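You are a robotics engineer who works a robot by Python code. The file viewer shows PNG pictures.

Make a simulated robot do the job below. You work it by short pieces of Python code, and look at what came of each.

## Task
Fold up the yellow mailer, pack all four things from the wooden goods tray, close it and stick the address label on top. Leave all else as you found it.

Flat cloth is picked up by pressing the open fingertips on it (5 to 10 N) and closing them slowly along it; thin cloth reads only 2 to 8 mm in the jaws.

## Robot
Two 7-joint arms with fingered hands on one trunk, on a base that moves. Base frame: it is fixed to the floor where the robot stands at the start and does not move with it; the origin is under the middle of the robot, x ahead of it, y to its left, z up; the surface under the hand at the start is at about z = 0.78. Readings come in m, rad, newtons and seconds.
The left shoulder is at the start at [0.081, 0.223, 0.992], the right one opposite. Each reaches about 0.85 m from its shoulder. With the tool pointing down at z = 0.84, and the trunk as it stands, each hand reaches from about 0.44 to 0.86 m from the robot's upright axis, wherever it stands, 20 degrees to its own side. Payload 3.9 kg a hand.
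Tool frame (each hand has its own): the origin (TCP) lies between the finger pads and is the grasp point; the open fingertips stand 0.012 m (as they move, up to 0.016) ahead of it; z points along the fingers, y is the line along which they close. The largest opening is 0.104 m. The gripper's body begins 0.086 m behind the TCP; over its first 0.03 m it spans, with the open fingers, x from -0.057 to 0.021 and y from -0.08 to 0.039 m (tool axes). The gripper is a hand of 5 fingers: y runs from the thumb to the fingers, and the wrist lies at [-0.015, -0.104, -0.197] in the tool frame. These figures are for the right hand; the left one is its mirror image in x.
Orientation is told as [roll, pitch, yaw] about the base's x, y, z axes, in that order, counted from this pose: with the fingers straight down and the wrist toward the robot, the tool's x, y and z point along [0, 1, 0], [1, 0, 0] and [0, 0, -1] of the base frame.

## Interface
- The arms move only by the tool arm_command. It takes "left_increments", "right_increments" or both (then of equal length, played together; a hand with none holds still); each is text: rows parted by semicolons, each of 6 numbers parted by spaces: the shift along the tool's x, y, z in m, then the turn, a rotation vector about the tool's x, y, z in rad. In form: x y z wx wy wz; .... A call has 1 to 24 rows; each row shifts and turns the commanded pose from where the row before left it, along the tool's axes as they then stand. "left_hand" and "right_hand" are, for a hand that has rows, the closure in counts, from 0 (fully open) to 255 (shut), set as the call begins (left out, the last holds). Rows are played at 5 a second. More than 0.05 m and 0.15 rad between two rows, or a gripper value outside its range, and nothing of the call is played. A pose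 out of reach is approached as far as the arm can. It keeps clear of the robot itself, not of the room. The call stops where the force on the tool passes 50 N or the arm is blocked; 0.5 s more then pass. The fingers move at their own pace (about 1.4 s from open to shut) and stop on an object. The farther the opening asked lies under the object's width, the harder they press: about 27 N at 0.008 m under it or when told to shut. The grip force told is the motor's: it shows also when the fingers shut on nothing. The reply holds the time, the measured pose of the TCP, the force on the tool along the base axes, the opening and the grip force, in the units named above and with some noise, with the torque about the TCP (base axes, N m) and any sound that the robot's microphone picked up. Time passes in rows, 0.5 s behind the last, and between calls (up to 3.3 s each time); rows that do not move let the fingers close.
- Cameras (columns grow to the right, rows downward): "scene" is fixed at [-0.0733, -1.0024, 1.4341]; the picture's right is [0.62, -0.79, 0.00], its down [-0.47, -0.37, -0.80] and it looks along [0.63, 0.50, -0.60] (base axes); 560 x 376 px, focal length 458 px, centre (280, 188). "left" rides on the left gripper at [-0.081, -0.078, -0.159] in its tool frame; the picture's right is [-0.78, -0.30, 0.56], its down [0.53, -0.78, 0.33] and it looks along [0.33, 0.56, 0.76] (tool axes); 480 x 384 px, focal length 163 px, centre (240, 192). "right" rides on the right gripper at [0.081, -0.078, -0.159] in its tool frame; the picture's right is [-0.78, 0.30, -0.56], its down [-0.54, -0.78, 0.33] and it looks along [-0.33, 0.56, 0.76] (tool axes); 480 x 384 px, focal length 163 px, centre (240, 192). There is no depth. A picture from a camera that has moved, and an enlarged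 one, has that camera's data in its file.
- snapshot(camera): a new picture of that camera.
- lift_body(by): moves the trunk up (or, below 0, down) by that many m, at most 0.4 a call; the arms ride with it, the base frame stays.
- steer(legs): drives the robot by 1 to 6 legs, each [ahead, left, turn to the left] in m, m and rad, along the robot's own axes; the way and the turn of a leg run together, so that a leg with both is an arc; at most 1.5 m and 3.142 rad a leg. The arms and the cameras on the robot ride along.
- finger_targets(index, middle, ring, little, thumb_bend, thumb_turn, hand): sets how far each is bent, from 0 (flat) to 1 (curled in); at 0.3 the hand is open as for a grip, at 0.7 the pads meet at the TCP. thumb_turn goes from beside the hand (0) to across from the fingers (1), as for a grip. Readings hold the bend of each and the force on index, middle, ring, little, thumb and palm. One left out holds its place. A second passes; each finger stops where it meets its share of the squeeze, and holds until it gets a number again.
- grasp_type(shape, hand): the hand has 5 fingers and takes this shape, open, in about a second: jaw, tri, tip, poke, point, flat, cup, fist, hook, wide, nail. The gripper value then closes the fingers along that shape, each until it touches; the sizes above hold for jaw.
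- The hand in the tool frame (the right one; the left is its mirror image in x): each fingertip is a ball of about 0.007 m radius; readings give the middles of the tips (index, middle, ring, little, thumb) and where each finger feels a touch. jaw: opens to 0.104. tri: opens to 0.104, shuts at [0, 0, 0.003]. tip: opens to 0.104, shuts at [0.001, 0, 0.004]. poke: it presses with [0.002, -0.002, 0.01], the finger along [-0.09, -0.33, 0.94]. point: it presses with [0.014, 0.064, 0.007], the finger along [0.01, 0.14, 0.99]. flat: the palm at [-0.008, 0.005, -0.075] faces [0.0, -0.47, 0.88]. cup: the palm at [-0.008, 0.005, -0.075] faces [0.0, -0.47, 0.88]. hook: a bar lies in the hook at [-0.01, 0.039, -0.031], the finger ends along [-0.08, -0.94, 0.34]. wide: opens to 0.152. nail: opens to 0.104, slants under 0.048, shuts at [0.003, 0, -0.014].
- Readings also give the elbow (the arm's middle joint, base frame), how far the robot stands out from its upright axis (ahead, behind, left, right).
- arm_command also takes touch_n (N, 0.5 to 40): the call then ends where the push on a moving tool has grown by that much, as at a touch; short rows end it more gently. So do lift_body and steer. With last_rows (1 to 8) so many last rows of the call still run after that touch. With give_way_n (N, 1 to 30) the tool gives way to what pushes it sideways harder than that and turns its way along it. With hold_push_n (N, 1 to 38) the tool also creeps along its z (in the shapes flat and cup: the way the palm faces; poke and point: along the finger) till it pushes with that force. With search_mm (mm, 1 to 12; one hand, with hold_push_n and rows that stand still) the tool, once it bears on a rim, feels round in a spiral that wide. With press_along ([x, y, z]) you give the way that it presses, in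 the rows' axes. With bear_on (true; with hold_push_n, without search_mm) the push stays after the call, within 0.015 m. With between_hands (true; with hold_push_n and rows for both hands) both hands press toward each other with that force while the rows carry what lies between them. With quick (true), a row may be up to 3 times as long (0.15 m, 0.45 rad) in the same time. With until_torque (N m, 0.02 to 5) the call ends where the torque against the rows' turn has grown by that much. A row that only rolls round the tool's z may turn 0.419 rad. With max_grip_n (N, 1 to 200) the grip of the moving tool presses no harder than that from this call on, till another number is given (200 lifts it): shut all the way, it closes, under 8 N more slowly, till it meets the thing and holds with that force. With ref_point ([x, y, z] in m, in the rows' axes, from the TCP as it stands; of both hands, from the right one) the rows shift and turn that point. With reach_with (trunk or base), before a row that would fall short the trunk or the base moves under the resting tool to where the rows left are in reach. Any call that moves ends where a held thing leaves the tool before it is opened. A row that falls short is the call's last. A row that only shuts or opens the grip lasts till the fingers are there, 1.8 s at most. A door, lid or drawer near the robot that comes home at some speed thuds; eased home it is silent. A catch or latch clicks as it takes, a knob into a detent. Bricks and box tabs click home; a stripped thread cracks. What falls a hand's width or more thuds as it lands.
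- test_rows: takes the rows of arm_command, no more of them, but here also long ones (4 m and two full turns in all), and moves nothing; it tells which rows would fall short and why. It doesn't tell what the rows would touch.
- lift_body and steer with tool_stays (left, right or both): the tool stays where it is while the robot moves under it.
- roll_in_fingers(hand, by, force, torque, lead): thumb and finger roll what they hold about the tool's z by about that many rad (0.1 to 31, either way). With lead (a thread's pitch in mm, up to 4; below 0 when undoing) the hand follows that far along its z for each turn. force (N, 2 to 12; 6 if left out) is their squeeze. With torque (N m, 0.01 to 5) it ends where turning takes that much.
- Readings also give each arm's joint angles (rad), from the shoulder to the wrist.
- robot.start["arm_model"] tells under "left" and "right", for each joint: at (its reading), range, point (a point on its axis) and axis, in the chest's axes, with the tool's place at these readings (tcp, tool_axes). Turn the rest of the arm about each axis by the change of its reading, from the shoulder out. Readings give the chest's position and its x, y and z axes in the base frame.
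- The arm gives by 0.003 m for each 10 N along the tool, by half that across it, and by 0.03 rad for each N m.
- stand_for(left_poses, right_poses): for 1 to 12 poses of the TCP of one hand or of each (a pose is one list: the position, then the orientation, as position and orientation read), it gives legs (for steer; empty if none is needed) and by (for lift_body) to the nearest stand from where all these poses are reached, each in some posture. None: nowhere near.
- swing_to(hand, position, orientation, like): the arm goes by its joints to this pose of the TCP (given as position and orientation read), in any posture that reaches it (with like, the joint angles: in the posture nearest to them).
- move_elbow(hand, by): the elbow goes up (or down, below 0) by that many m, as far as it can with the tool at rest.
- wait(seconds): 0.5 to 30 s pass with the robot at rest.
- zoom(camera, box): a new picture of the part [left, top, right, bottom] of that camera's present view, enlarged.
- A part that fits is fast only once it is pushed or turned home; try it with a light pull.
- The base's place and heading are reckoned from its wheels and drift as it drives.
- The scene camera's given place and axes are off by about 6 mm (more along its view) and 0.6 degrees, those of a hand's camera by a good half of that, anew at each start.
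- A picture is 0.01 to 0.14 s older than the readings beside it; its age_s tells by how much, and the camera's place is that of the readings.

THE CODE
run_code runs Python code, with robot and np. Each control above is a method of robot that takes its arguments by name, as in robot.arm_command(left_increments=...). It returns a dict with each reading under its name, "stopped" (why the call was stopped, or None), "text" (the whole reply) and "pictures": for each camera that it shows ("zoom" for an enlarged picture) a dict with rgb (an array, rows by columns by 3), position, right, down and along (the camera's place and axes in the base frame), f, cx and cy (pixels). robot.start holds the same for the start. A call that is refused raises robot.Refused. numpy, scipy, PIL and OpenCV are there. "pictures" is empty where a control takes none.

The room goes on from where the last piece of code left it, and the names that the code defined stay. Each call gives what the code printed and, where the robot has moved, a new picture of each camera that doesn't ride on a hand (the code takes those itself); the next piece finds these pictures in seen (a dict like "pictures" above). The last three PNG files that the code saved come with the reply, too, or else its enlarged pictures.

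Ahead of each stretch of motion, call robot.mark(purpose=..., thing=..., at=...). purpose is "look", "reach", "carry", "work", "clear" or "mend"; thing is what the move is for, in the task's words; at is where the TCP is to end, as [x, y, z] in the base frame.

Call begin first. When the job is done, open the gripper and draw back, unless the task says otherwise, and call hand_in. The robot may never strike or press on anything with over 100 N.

Request:
begin()

```text
The code runs in /workdir/runs/start0.
clock: 0.0
left_position: [0.4989, -0.0702, 0.976]
left_orientation: [0.001, 0.003, 0.0]
left_contact_force: [-0.3, -1.1, -0.3]
left_wrist_torque: [0.01, 0.02, -0.04]
left_gripper_width: 0.1037
left_gripper_force: 0.0
left_shape: jaw
left_bend: [0.3, 0.3, 0.3, 0.3, 0.3, 0.97]
left_finger forces: [0.0, 0.1, 0.0, 0.0, 0.0, 0.0]
left_fingertips: [[-0.0055, 0.0579, 0.0025], [0.0109, 0.0592, 0.0034], [0.0278, 0.0597, -0.0001], [0.0429, 0.0573, -0.0197], [0.0, -0.0596, 0.0021]]
left_joint angles: [1.923, 0.03, -1.089, 1.66, 1.009, -2.011, 1.365]
left_elbow: [0.4067, 0.2155, 1.0349]
right_position: [0.316, -0.4449, 1.0623]
right_orientation: [0.002, 0.002, 0.0]
right_contact_force: [0.2, -0.2, -0.1]
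right_wrist_torque: [-0.01, -0.02, -0.02]
right_gripper_width: 0.1036
right_gripper_force: 0.2
right_shape: jaw
right_bend: [0.3, 0.3, 0.3, 0.3, 0.3, 0.97]
right_finger forces: [0.0, 0.0, 0.0, 0.0, 0.0, 0.1]
right_fingertips: [[0.0055, 0.0582, 0.0036], [-0.0115, 0.0592, 0.004], [-0.028, 0.0593, -0.0006], [-0.0429, 0.0576, -0.0188], [0.0, -0.0594, 0.0022]]
right_joint angles: [1.147, 2.241, -0.309, 1.983, 2.176, -1.332, 0.145]
right_elbow: [-0.0622, -0.4827, 1.1304]
trunk travel left (down, up): [-0.125, 0.266]
robot x, y, heading: [0.001, -0.0011, -0.001]
stands out: [0.575, 0.44, 0.286, 0.557]
chest position: [0.0435, -0.0026, 1.002]
chest axes: [[0.9683, 0.0006, -0.2498], [0.0, 1.0, 0.0022], [0.2499, -0.0021, 0.9683]]
at 0 s; pictures: scene
```

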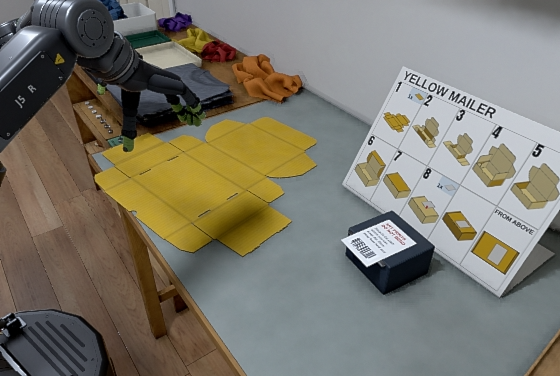

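```python
from PIL import Image
import pickle, json
def save(p, name, scale=1):
    im = Image.fromarray(np.asarray(p['rgb']).astype(np.uint8))
    if scale!=1: im = im.resize((int(im.width*scale), int(im.height*scale)), Image.LANCZOS)
    im.save(name)
print(robot.start.keys())
print(robot.start['arm_model'])
z = robot.zoom(camera='scene', box=[335,55,560,305])
p=z['pictures']['zoom']; print(p['rgb'].shape, {k:v for k,v in p.items() if k!='rgb'})
save(p,'card.png')
l=robot.snapshot(camera='left'); save(l['pictures']['left'],'l.png',2)
r=robot.snapshot(camera='right'); save(r['pictures']['right'],'r.png',2)
print({k:v for k,v in l['pictures']['left'].items() if k!='rgb'})
print({k:v for k,v in r['pictures']['right'].items() if k!='rgb'})
```

```text
dict_keys(['stopped', 'text', 'clock', 'left_position', 'left_orientation', 'left_contact_force', 'left_wrist_torque', 'left_gripper_width', 'left_gripper_force', 'left_shape', 'left_bend', 'left_finger forces', 'left_fingertips', 'left_joint angles', 'left_elbow', 'right_position', 'right_orientation', 'right_contact_force', 'right_wrist_torque', 'right_gripper_width', 'right_gripper_force', 'right_shape', 'right_bend', 'right_finger forces', 'right_fingertips', 'right_joint angles', 'right_elbow', 'trunk travel left (down, up)', 'robot x, y, heading', 'stands out', 'chest position', 'chest axes', 'pictures', 'arm_model'])
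{'left': {'at': [1.9237, 0.03054, -1.08943, 1.65911, 1.00932, -2.01044, 1.36432], 'range': [[-1.15192, 2.96706], [-0.40143, 2.56563], [-2.56563, 2.56563], [0.03491, 2.51327], [-2.86234, 2.86234], [-2.00713, 2.00713], [-3.00197, 3.00197]], 'point': [[0.0389, 0.1557, 0.0001], [0.0389, 0.2252, -0.0001], [0.131, 0.2282, 0.034], [0.3433, 0.2176, 0.1223], [0.3407, 0.1311, 0.17], [0.2959, -0.0508, 0.255], [0.3389, -0.0509, 0.2207]], 'axis': [[-0.0005, -1.0, 0.0021], [-0.3467, 0.0022, 0.938], [-0.9376, -0.0307, -0.3465], [0.3203, -0.4647, -0.8255], [0.2178, 0.8842, -0.4132], [-0.6098, -0.2073, -0.765], [-0.7823, 0.0024, 0.6229]], 'slides': [False, False, False, False, False, False, False], 'tcp': [0.4463, -0.0664, 0.0901], 'tool_axes': [[0.0005, 1.0, -0.0033], [0.9683, 0.0003, 0.2498], [0.2498, -0.0033, -0.9683]]}, 'right': {'at': [1.14686, 2.24065, -0.30823, 1.98339, 2.17643, -1.33186, 0.14556], 'range': [[-1.15192, 2.96706], [-0.40143, 2.56563], [-2.56563, 2.56563], [0.03491, 2.51327], [-2.86234, 2.86234], [-2.00713, 2.00713], [-3.00197, 3.00197]], 'point': [[0.0387, -0.1514, 0.0007], [0.0387, -0.2209, 0.0009], [-0.017, -0.2978, 0.0261], [-0.1348, -0.4811, 0.1003], [-0.0645, -0.4832, 0.1697], [0.0968, -0.4538, 0.2939], [0.1398, -0.4539, 0.2596]], 'axis': [[-0.0005, -1.0, 0.0021], [-0.4104, -0.0017, -0.9119], [-0.5666, -0.783, 0.2565], [-0.5563, 0.5932, 0.5819], [0.784, 0.1427, 0.6041], [0.0904, -0.9891, 0.1163], [0.7822, -0.0018, -0.623]], 'slides': [False, False, False, False, False, False, False], 'tcp': [0.2472, -0.4393, 0.129], 'tool_axes': [[0.0, 1.0, -0.0029], [0.9683, 0.0007, 0.2497], [0.2497, -0.0028, -0.9683]]}}
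(376, 560, 3) {'position': array([-0.0733, -1.0024,  1.4341]), 'right': array([ 0.6184, -0.7859,  0.    ]), 'down': array([-0.4706, -0.3703, -0.8009]), 'along': array([ 0.6294,  0.4952, -0.5988]), 'f': 688.9, 'cx': 138.9, 'cy': 200.0, 'age_s': 0.053}
{'position': array([ 0.4215, -0.1519,  1.134 ]), 'right': array([-0.2956, -0.7754, -0.558 ]), 'down': array([-0.7777,  0.5345, -0.3308]), 'along': array([ 0.5548,  0.3362, -0.761 ]), 'f': 163.1, 'cx': 240.0, 'cy': 192.0, 'age_s': 0.038}
{'position': array([ 0.2385, -0.3622,  1.22  ]), 'right': array([ 0.2969, -0.776 ,  0.5565]), 'down': array([-0.7778, -0.5346, -0.3305]), 'along': array([ 0.5539, -0.3347, -0.7623]), 'f': 163.1, 'cx': 240.0, 'cy': 192.0, 'age_s': 0.03}
at 0 s; pictures: card.png, l.png, r.png
```

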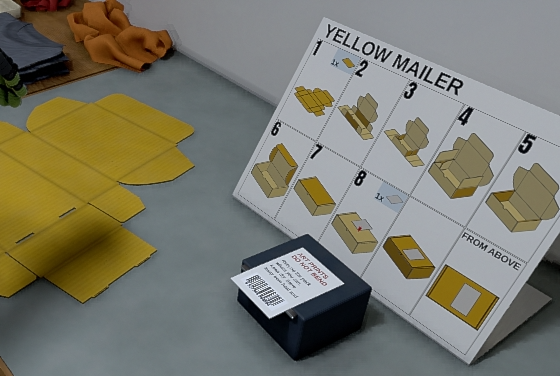

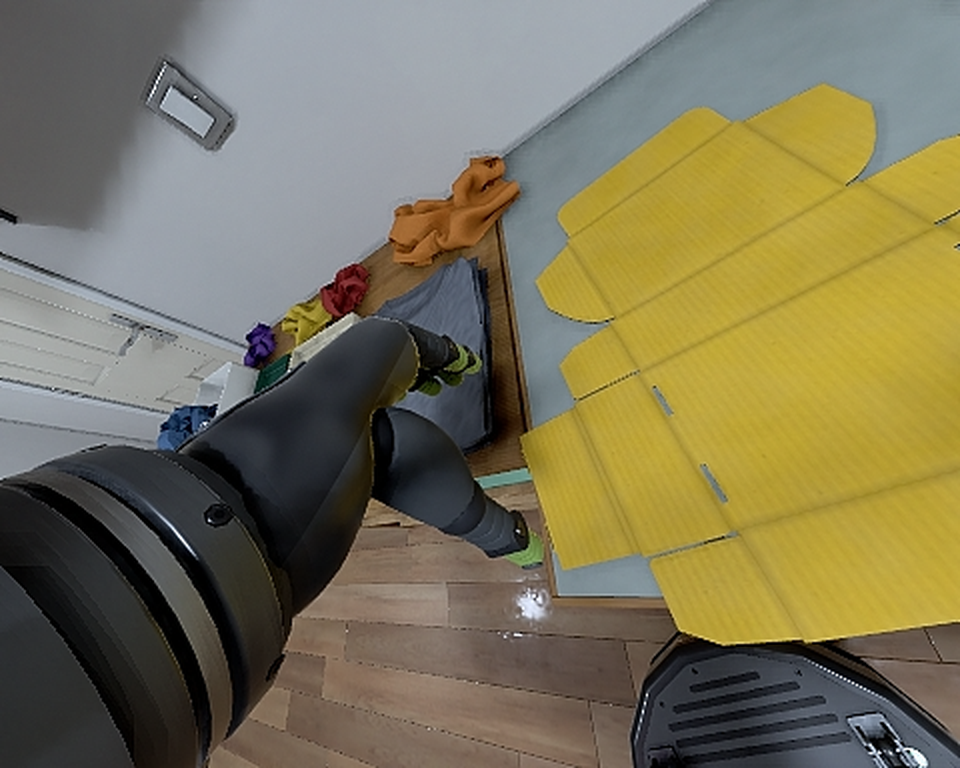

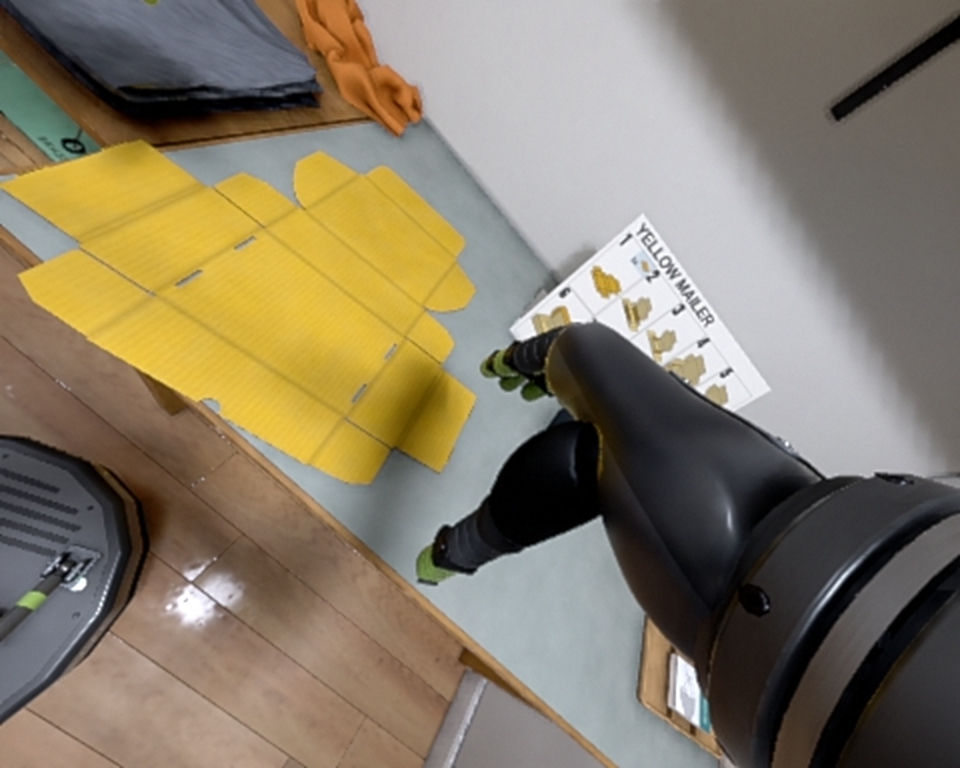

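```python
L0=l['pictures']['left']; R0=r['pictures']['right']; S0=robot.start['pictures']['scene']
def zm(cam, box, name, scale=2):
    z=robot.zoom(camera=cam, box=box); p=z['pictures']['zoom']; save(p,name,scale); return p
a=zm('scene',[370,80,475,170],'c1.png')
b=zm('scene',[460,120,560,215],'c2.png')
c=zm('scene',[345,140,460,235],'c3.png')
```

```text
at 0 s; pictures: c1.png, c2.png, c3.png
```

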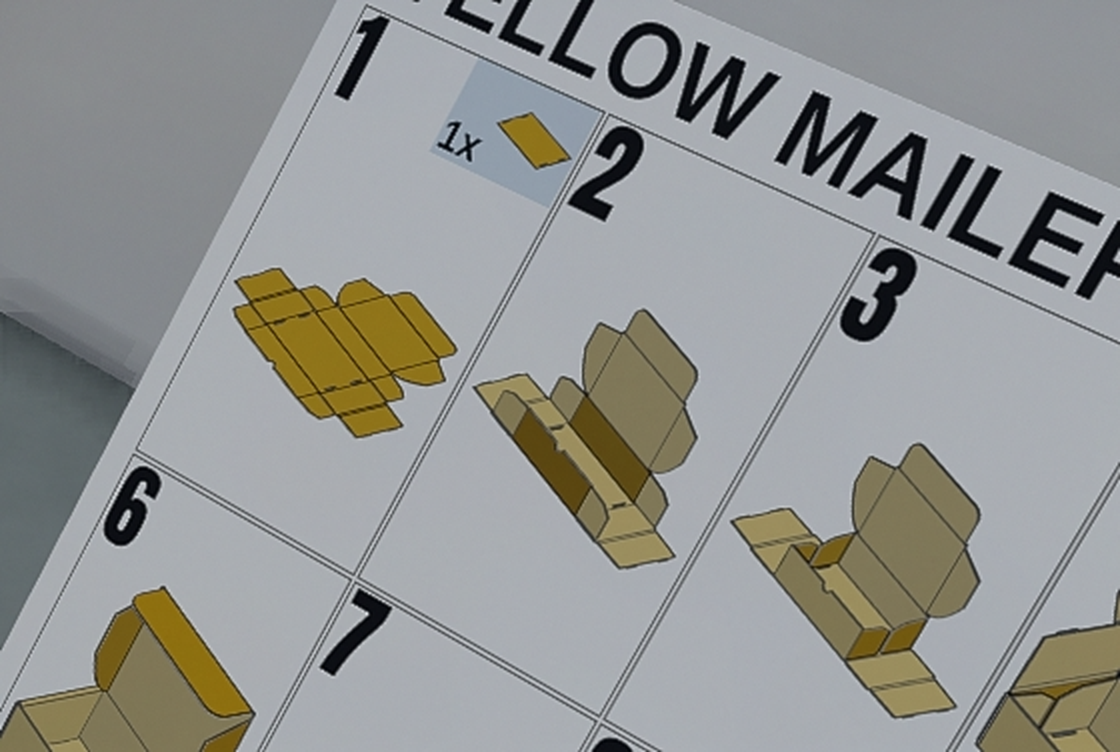

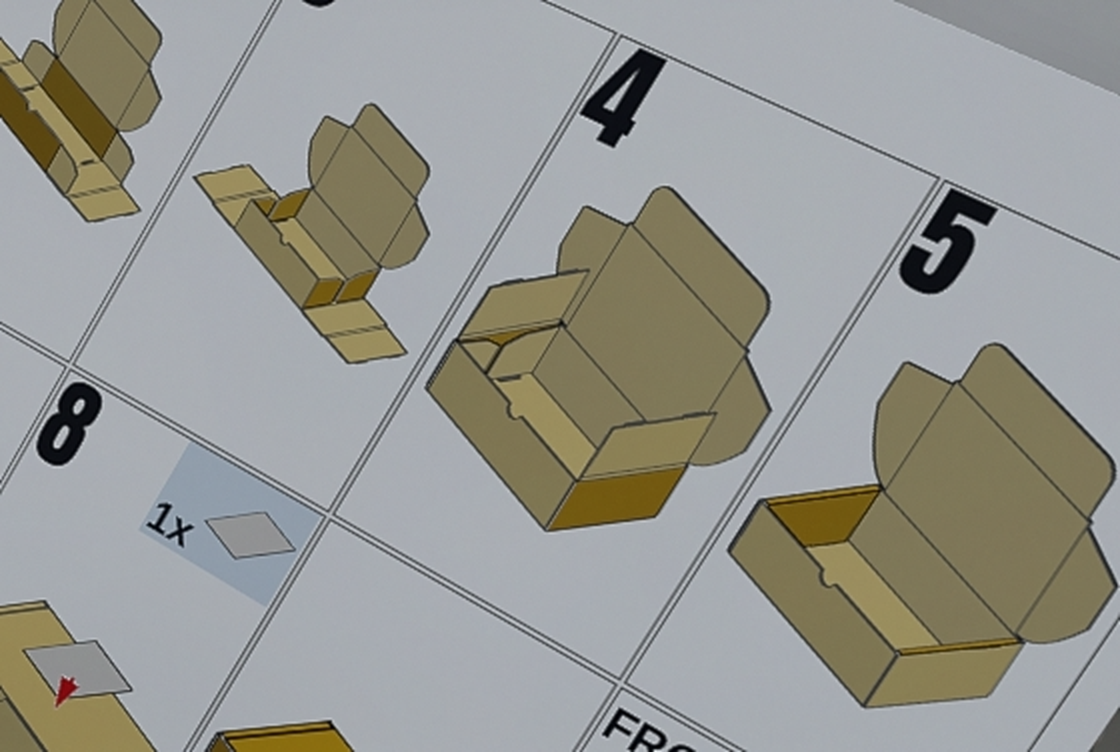

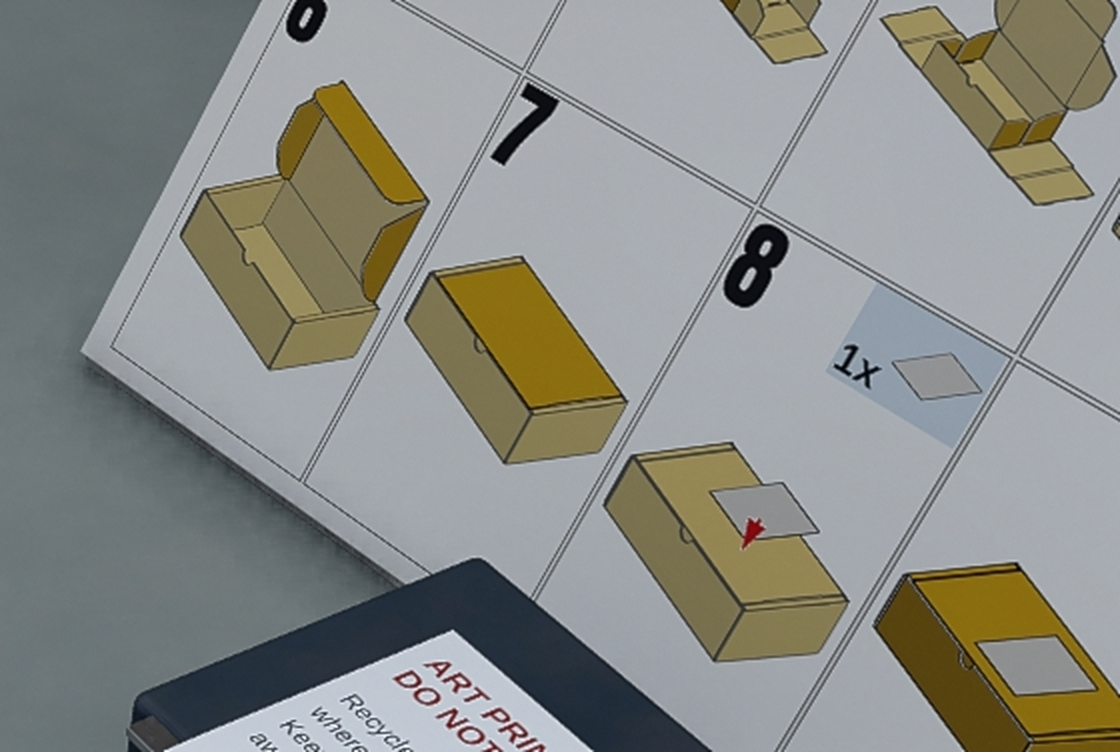

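```python
a=zm('scene',[430,190,540,295],'c4.png')
Sb=zm('scene',[85,105,330,265],'blank.png')
Sl=zm('scene',[330,200,445,300],'label.png')
```

```text
at 0 s; pictures: c4.png, blank.png, label.png
```

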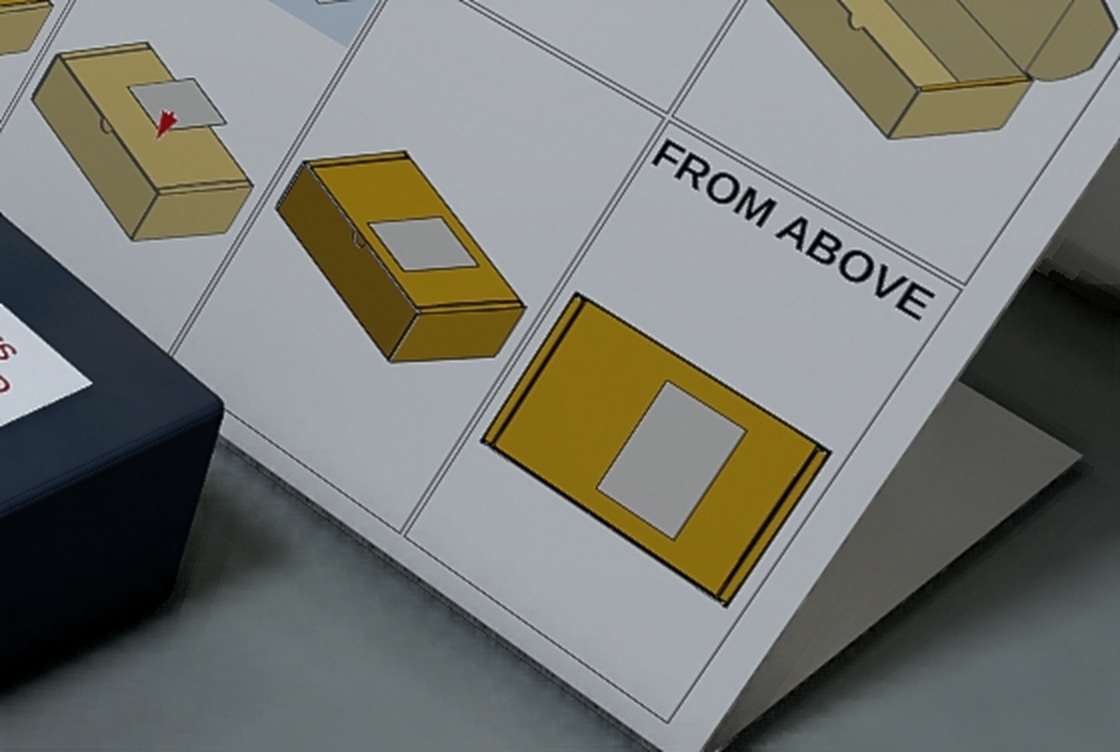

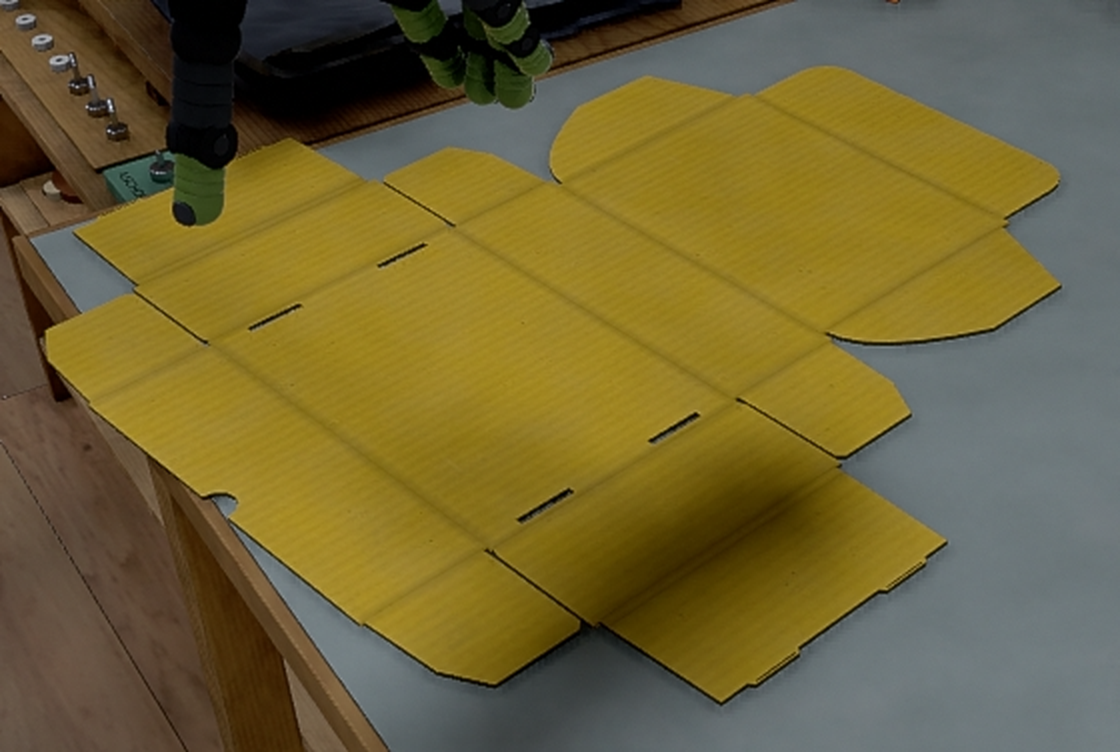

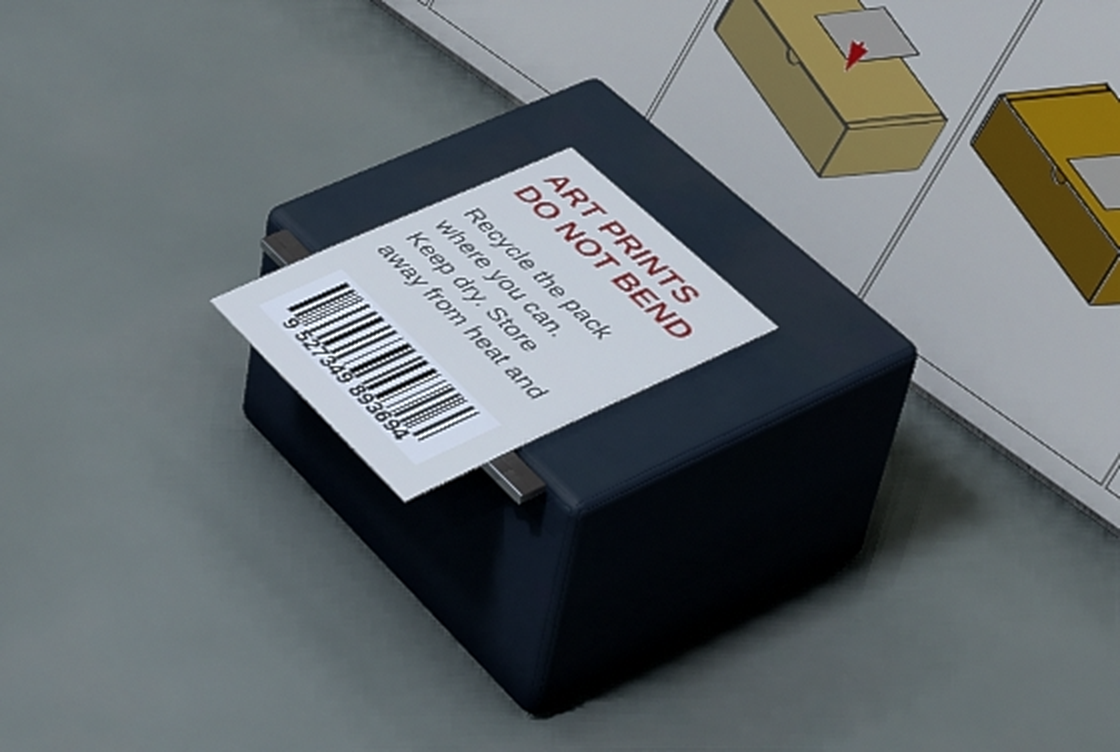

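```python
import cv2
from scipy.spatial.transform import Rotation as Rot
def ray(p,u,v):
    d=np.array(p['along'])+ (u-p['cx'])/p['f']*np.array(p['right'])+(v-p['cy'])/p['f']*np.array(p['down'])
    return np.array(p['position'],float), d/np.linalg.norm(d)
def onz(p,u,v,z):
    o,d=ray(p,u,v); return o+d*(z-o[2])/d[2]
def proj(p,X):
    X=np.asarray(X,float); d=X-np.array(p['position'])
    a=d@np.array(p['along'])
    return np.stack([p['cx']+p['f']*(d@np.array(p['right']))/a, p['cy']+p['f']*(d@np.array(p['down']))/a],-1)
def tri(obs):
    A=np.zeros((3,3)); b=np.zeros(3)
    for p,u,v in obs:
        o,d=ray(p,u,v); M=np.eye(3)-np.outer(d,d); A+=M; b+=M@o
    X=np.linalg.solve(A,b)
    res=[np.linalg.norm((np.eye(3)-np.outer(ray(p,u,v)[1],ray(p,u,v)[1]))@(X-ray(p,u,v)[0])) for p,u,v in obs]
    return X,np.round(res,4)
def ortho(p,z,xr,yr,ppm=1500,grid=0.05):
    # picture: up=+x, left=+y
    xs=np.arange(xr[1],xr[0],-1/ppm); ys=np.arange(yr[1],yr[0],-1/ppm)
    X,Y=np.meshgrid(xs,ys,indexing='ij')
    P=np.stack([X,Y,np.full_like(X,z)],-1)
    uv=proj(p,P).astype(np.float32)
    im=cv2.remap(np.asarray(p['rgb']).astype(np.uint8),uv[...,0]-0.5,uv[...,1]-0.5,cv2.INTER_CUBIC)
    im[((P-np.array(p['position']))@np.array(p['along']))<=0]=0
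    im=np.ascontiguousarray(im)
    if grid:
        for x in np.arange(np.ceil(xr[0]/grid)*grid,xr[1],grid):
            r_=int(round((xr[1]-x)*ppm)); cv2.line(im,(0,r_),(12,r_),(255,0,0),1); cv2.putText(im,'%.2f'%x,(14,r_+4),0,0.4,(255,0,0),1)
            for y in np.arange(np.ceil(yr[0]/grid)*grid,yr[1],grid):
                c_=int(round((yr[1]-y)*ppm)); cv2.drawMarker(im,(c_,r_),(255,0,0),cv2.MARKER_CROSS,5,1)
        for y in np.arange(np.ceil(yr[0]/grid)*grid,yr[1],grid):
            c_=int(round((yr[1]-y)*ppm)); cv2.putText(im,'%.2f'%y,(c_-15,12),0,0.4,(255,0,0),1)
    return im
for nm,p in (('oS',Sb),('oL',L0),('oR',R0)):
    Image.fromarray(ortho(p,0.78,(0.25,0.9),(-0.55,0.15))).save(nm+'.png')
```

```text
at 0 s; pictures: oS.png, oL.png, oR.png
```

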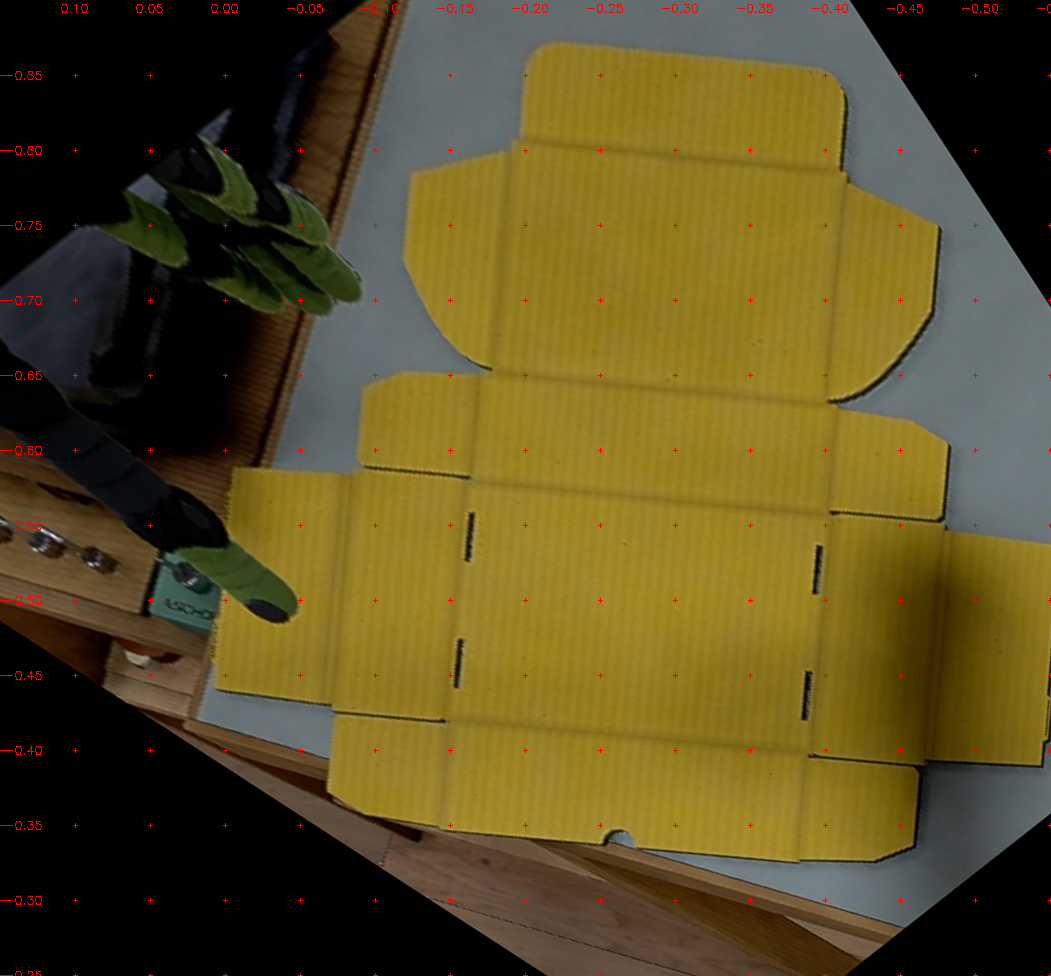

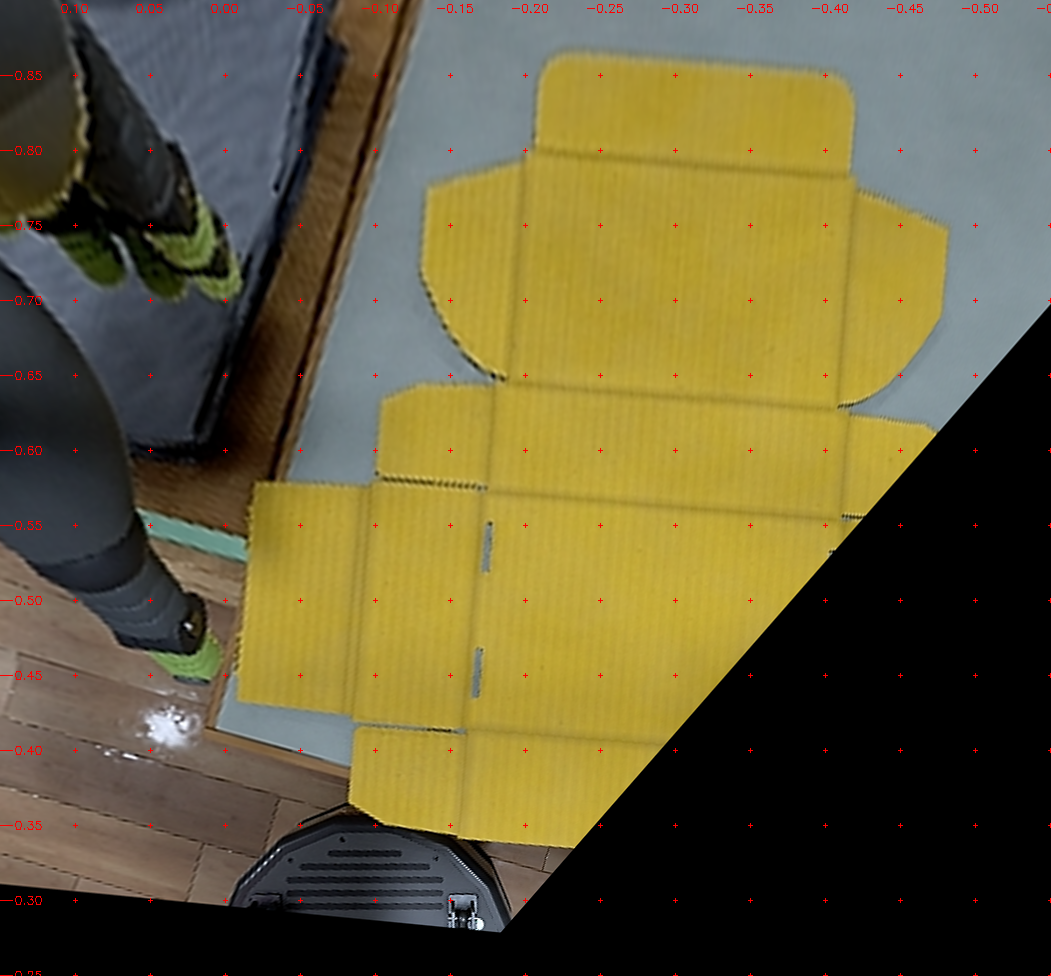

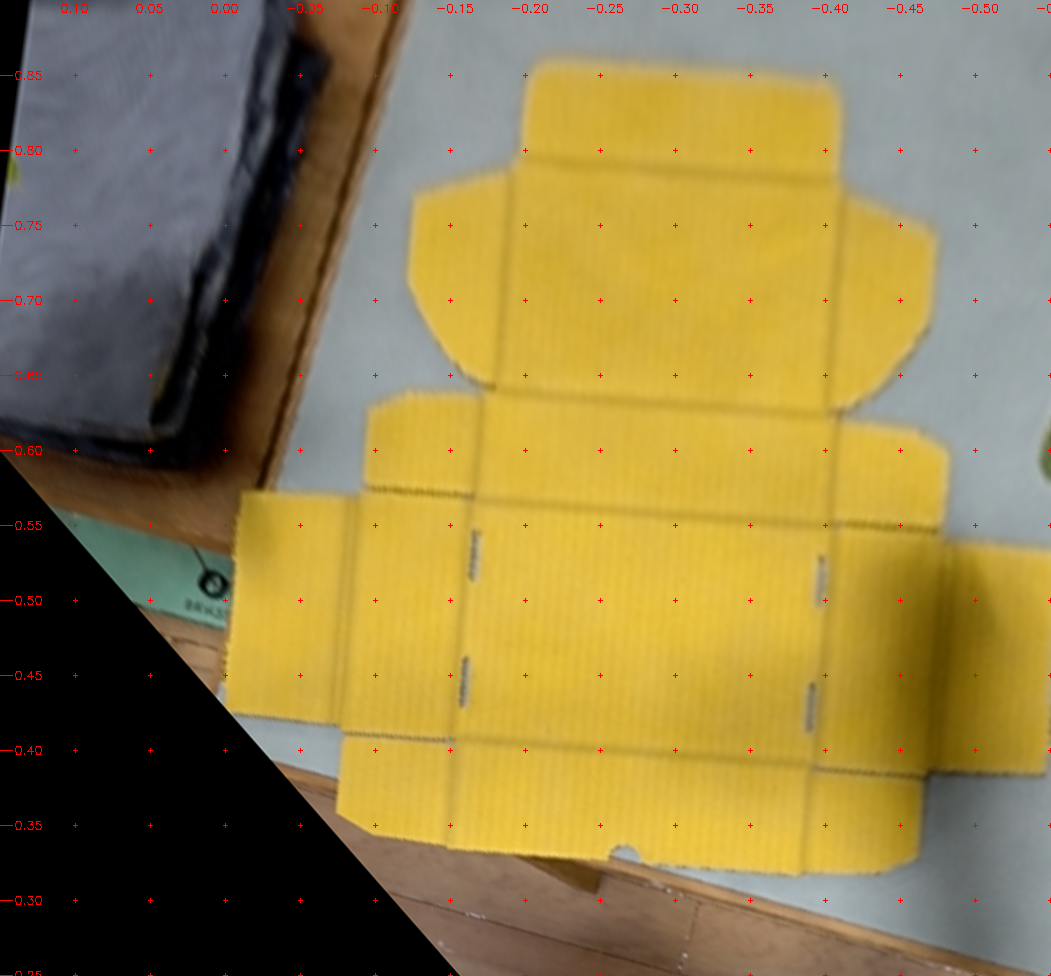

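```python
a=zm('right',[290,280,400,384],'tray.png')
Image.fromarray(ortho(R0,0.78,(-0.3,1.1),(-1.6,0.3),ppm=600,grid=0.1)).save('oR.png')
Image.fromarray(ortho(S0,0.78,(-0.3,1.1),(-1.6,0.3),ppm=600,grid=0.1)).save('oS.png')
```

```text
at 0 s; pictures: tray.png, oR.png, oS.png
```

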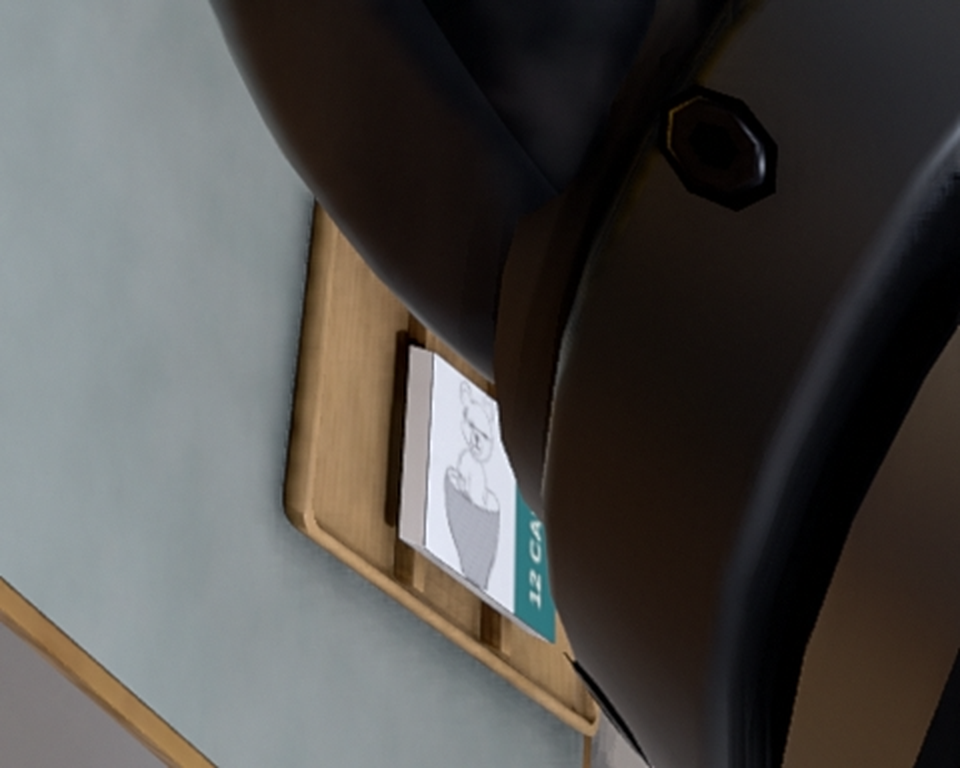

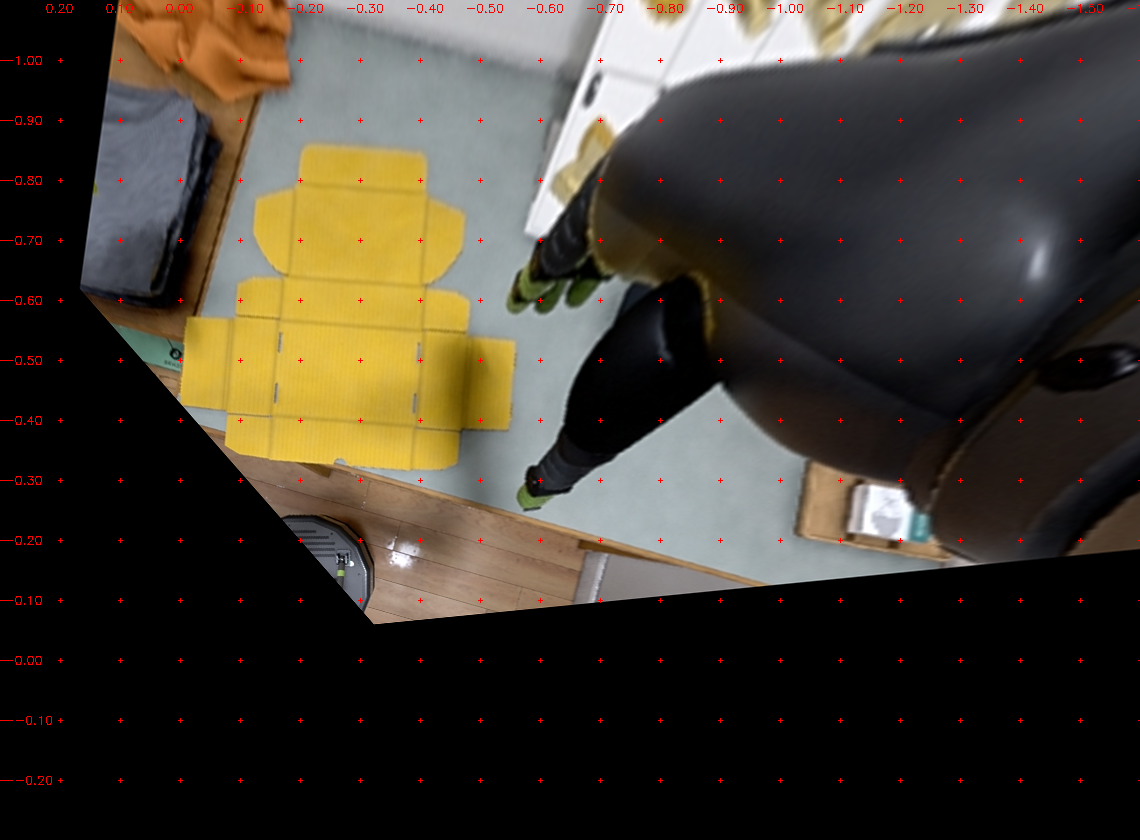

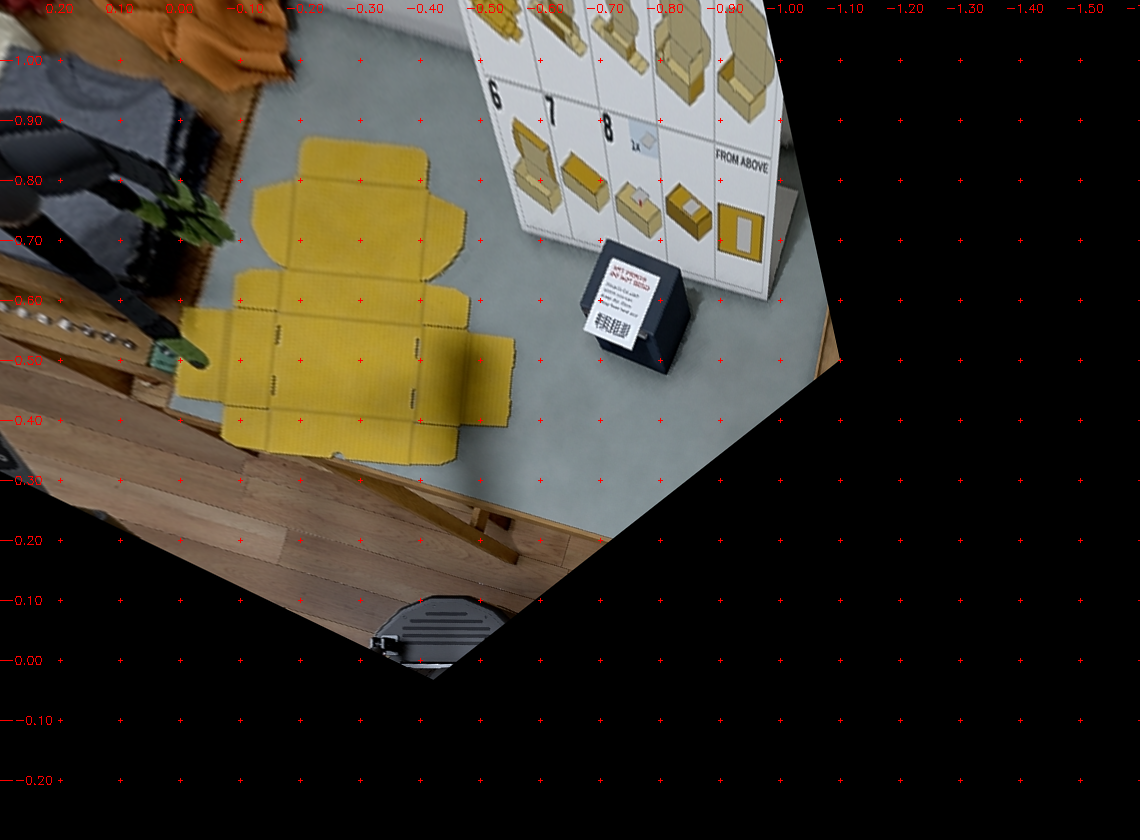

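```python
Z1=zm('scene',[205,195,298,258],'z1.png')
Z2=zm('scene',[232,125,325,188],'z2.png')
Z3=zm('scene',[125,195,218,258],'z3.png')
```

```text
at 0 s; pictures: z1.png, z2.png, z3.png
```

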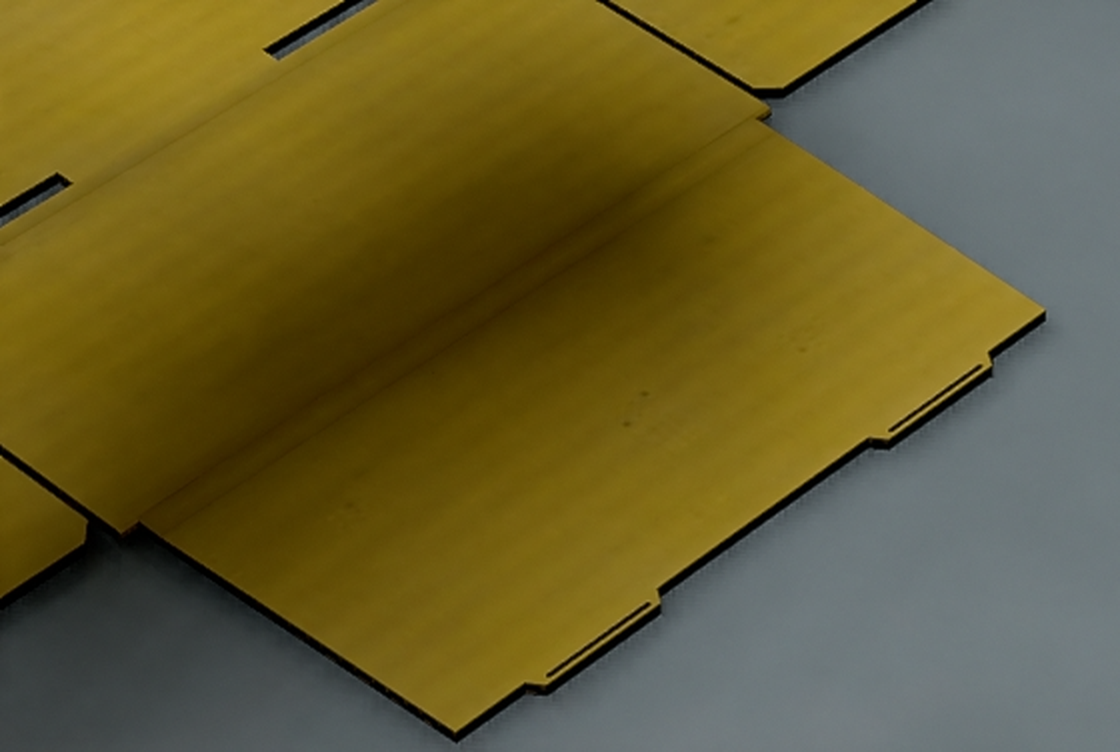

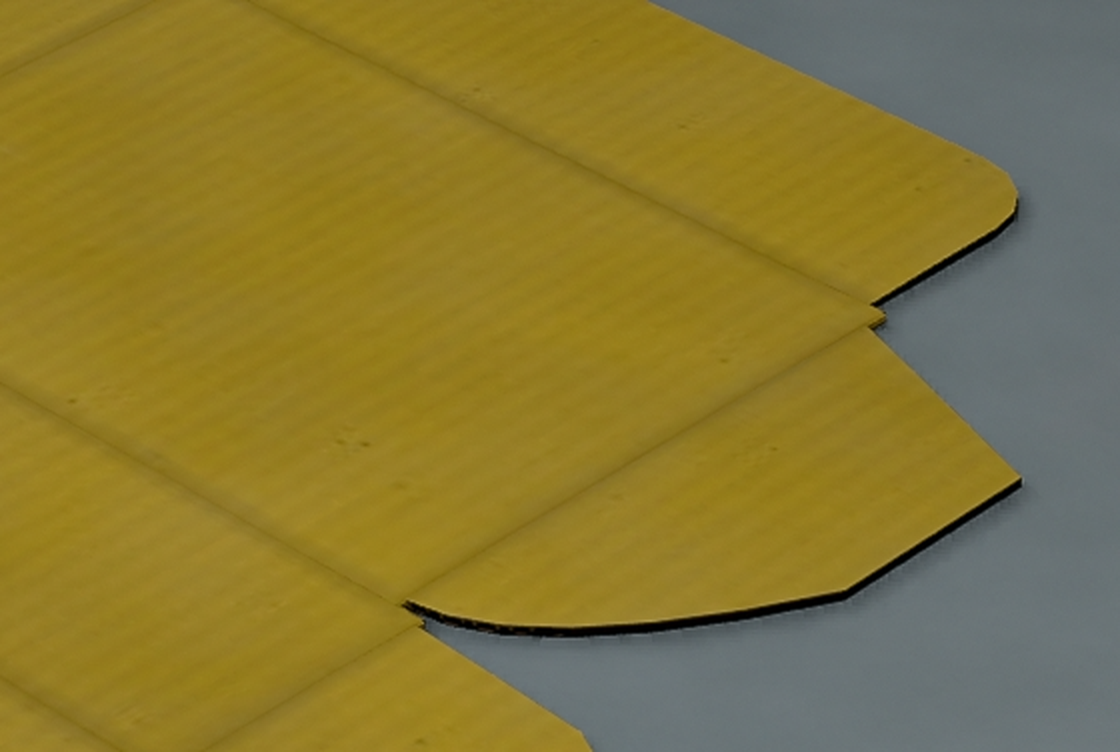

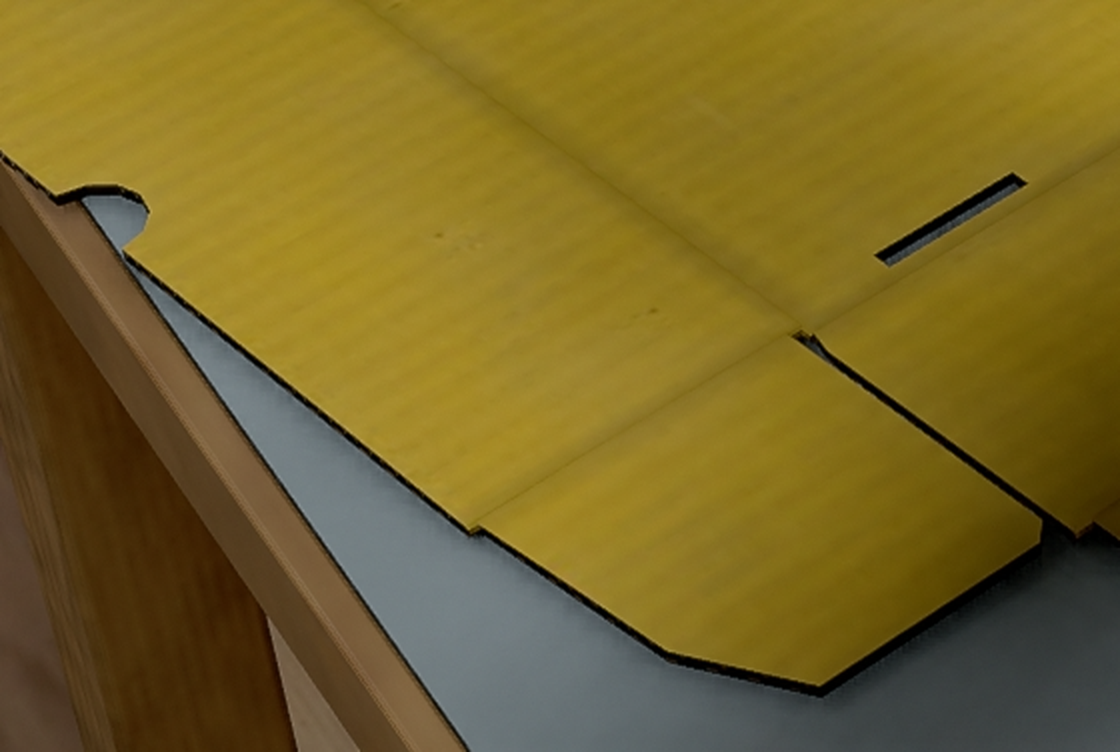

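```python
ZL=zm('left',[250,30,480,330],'zl.png')
ZR=zm('right',[0,60,245,250],'zr.png')
print(ZL['f'],ZR['f'],ZL['rgb'].shape)
```

```text
208.8 319.6 (384, 480, 3)
at 0 s; pictures: zl.png, zr.png
```

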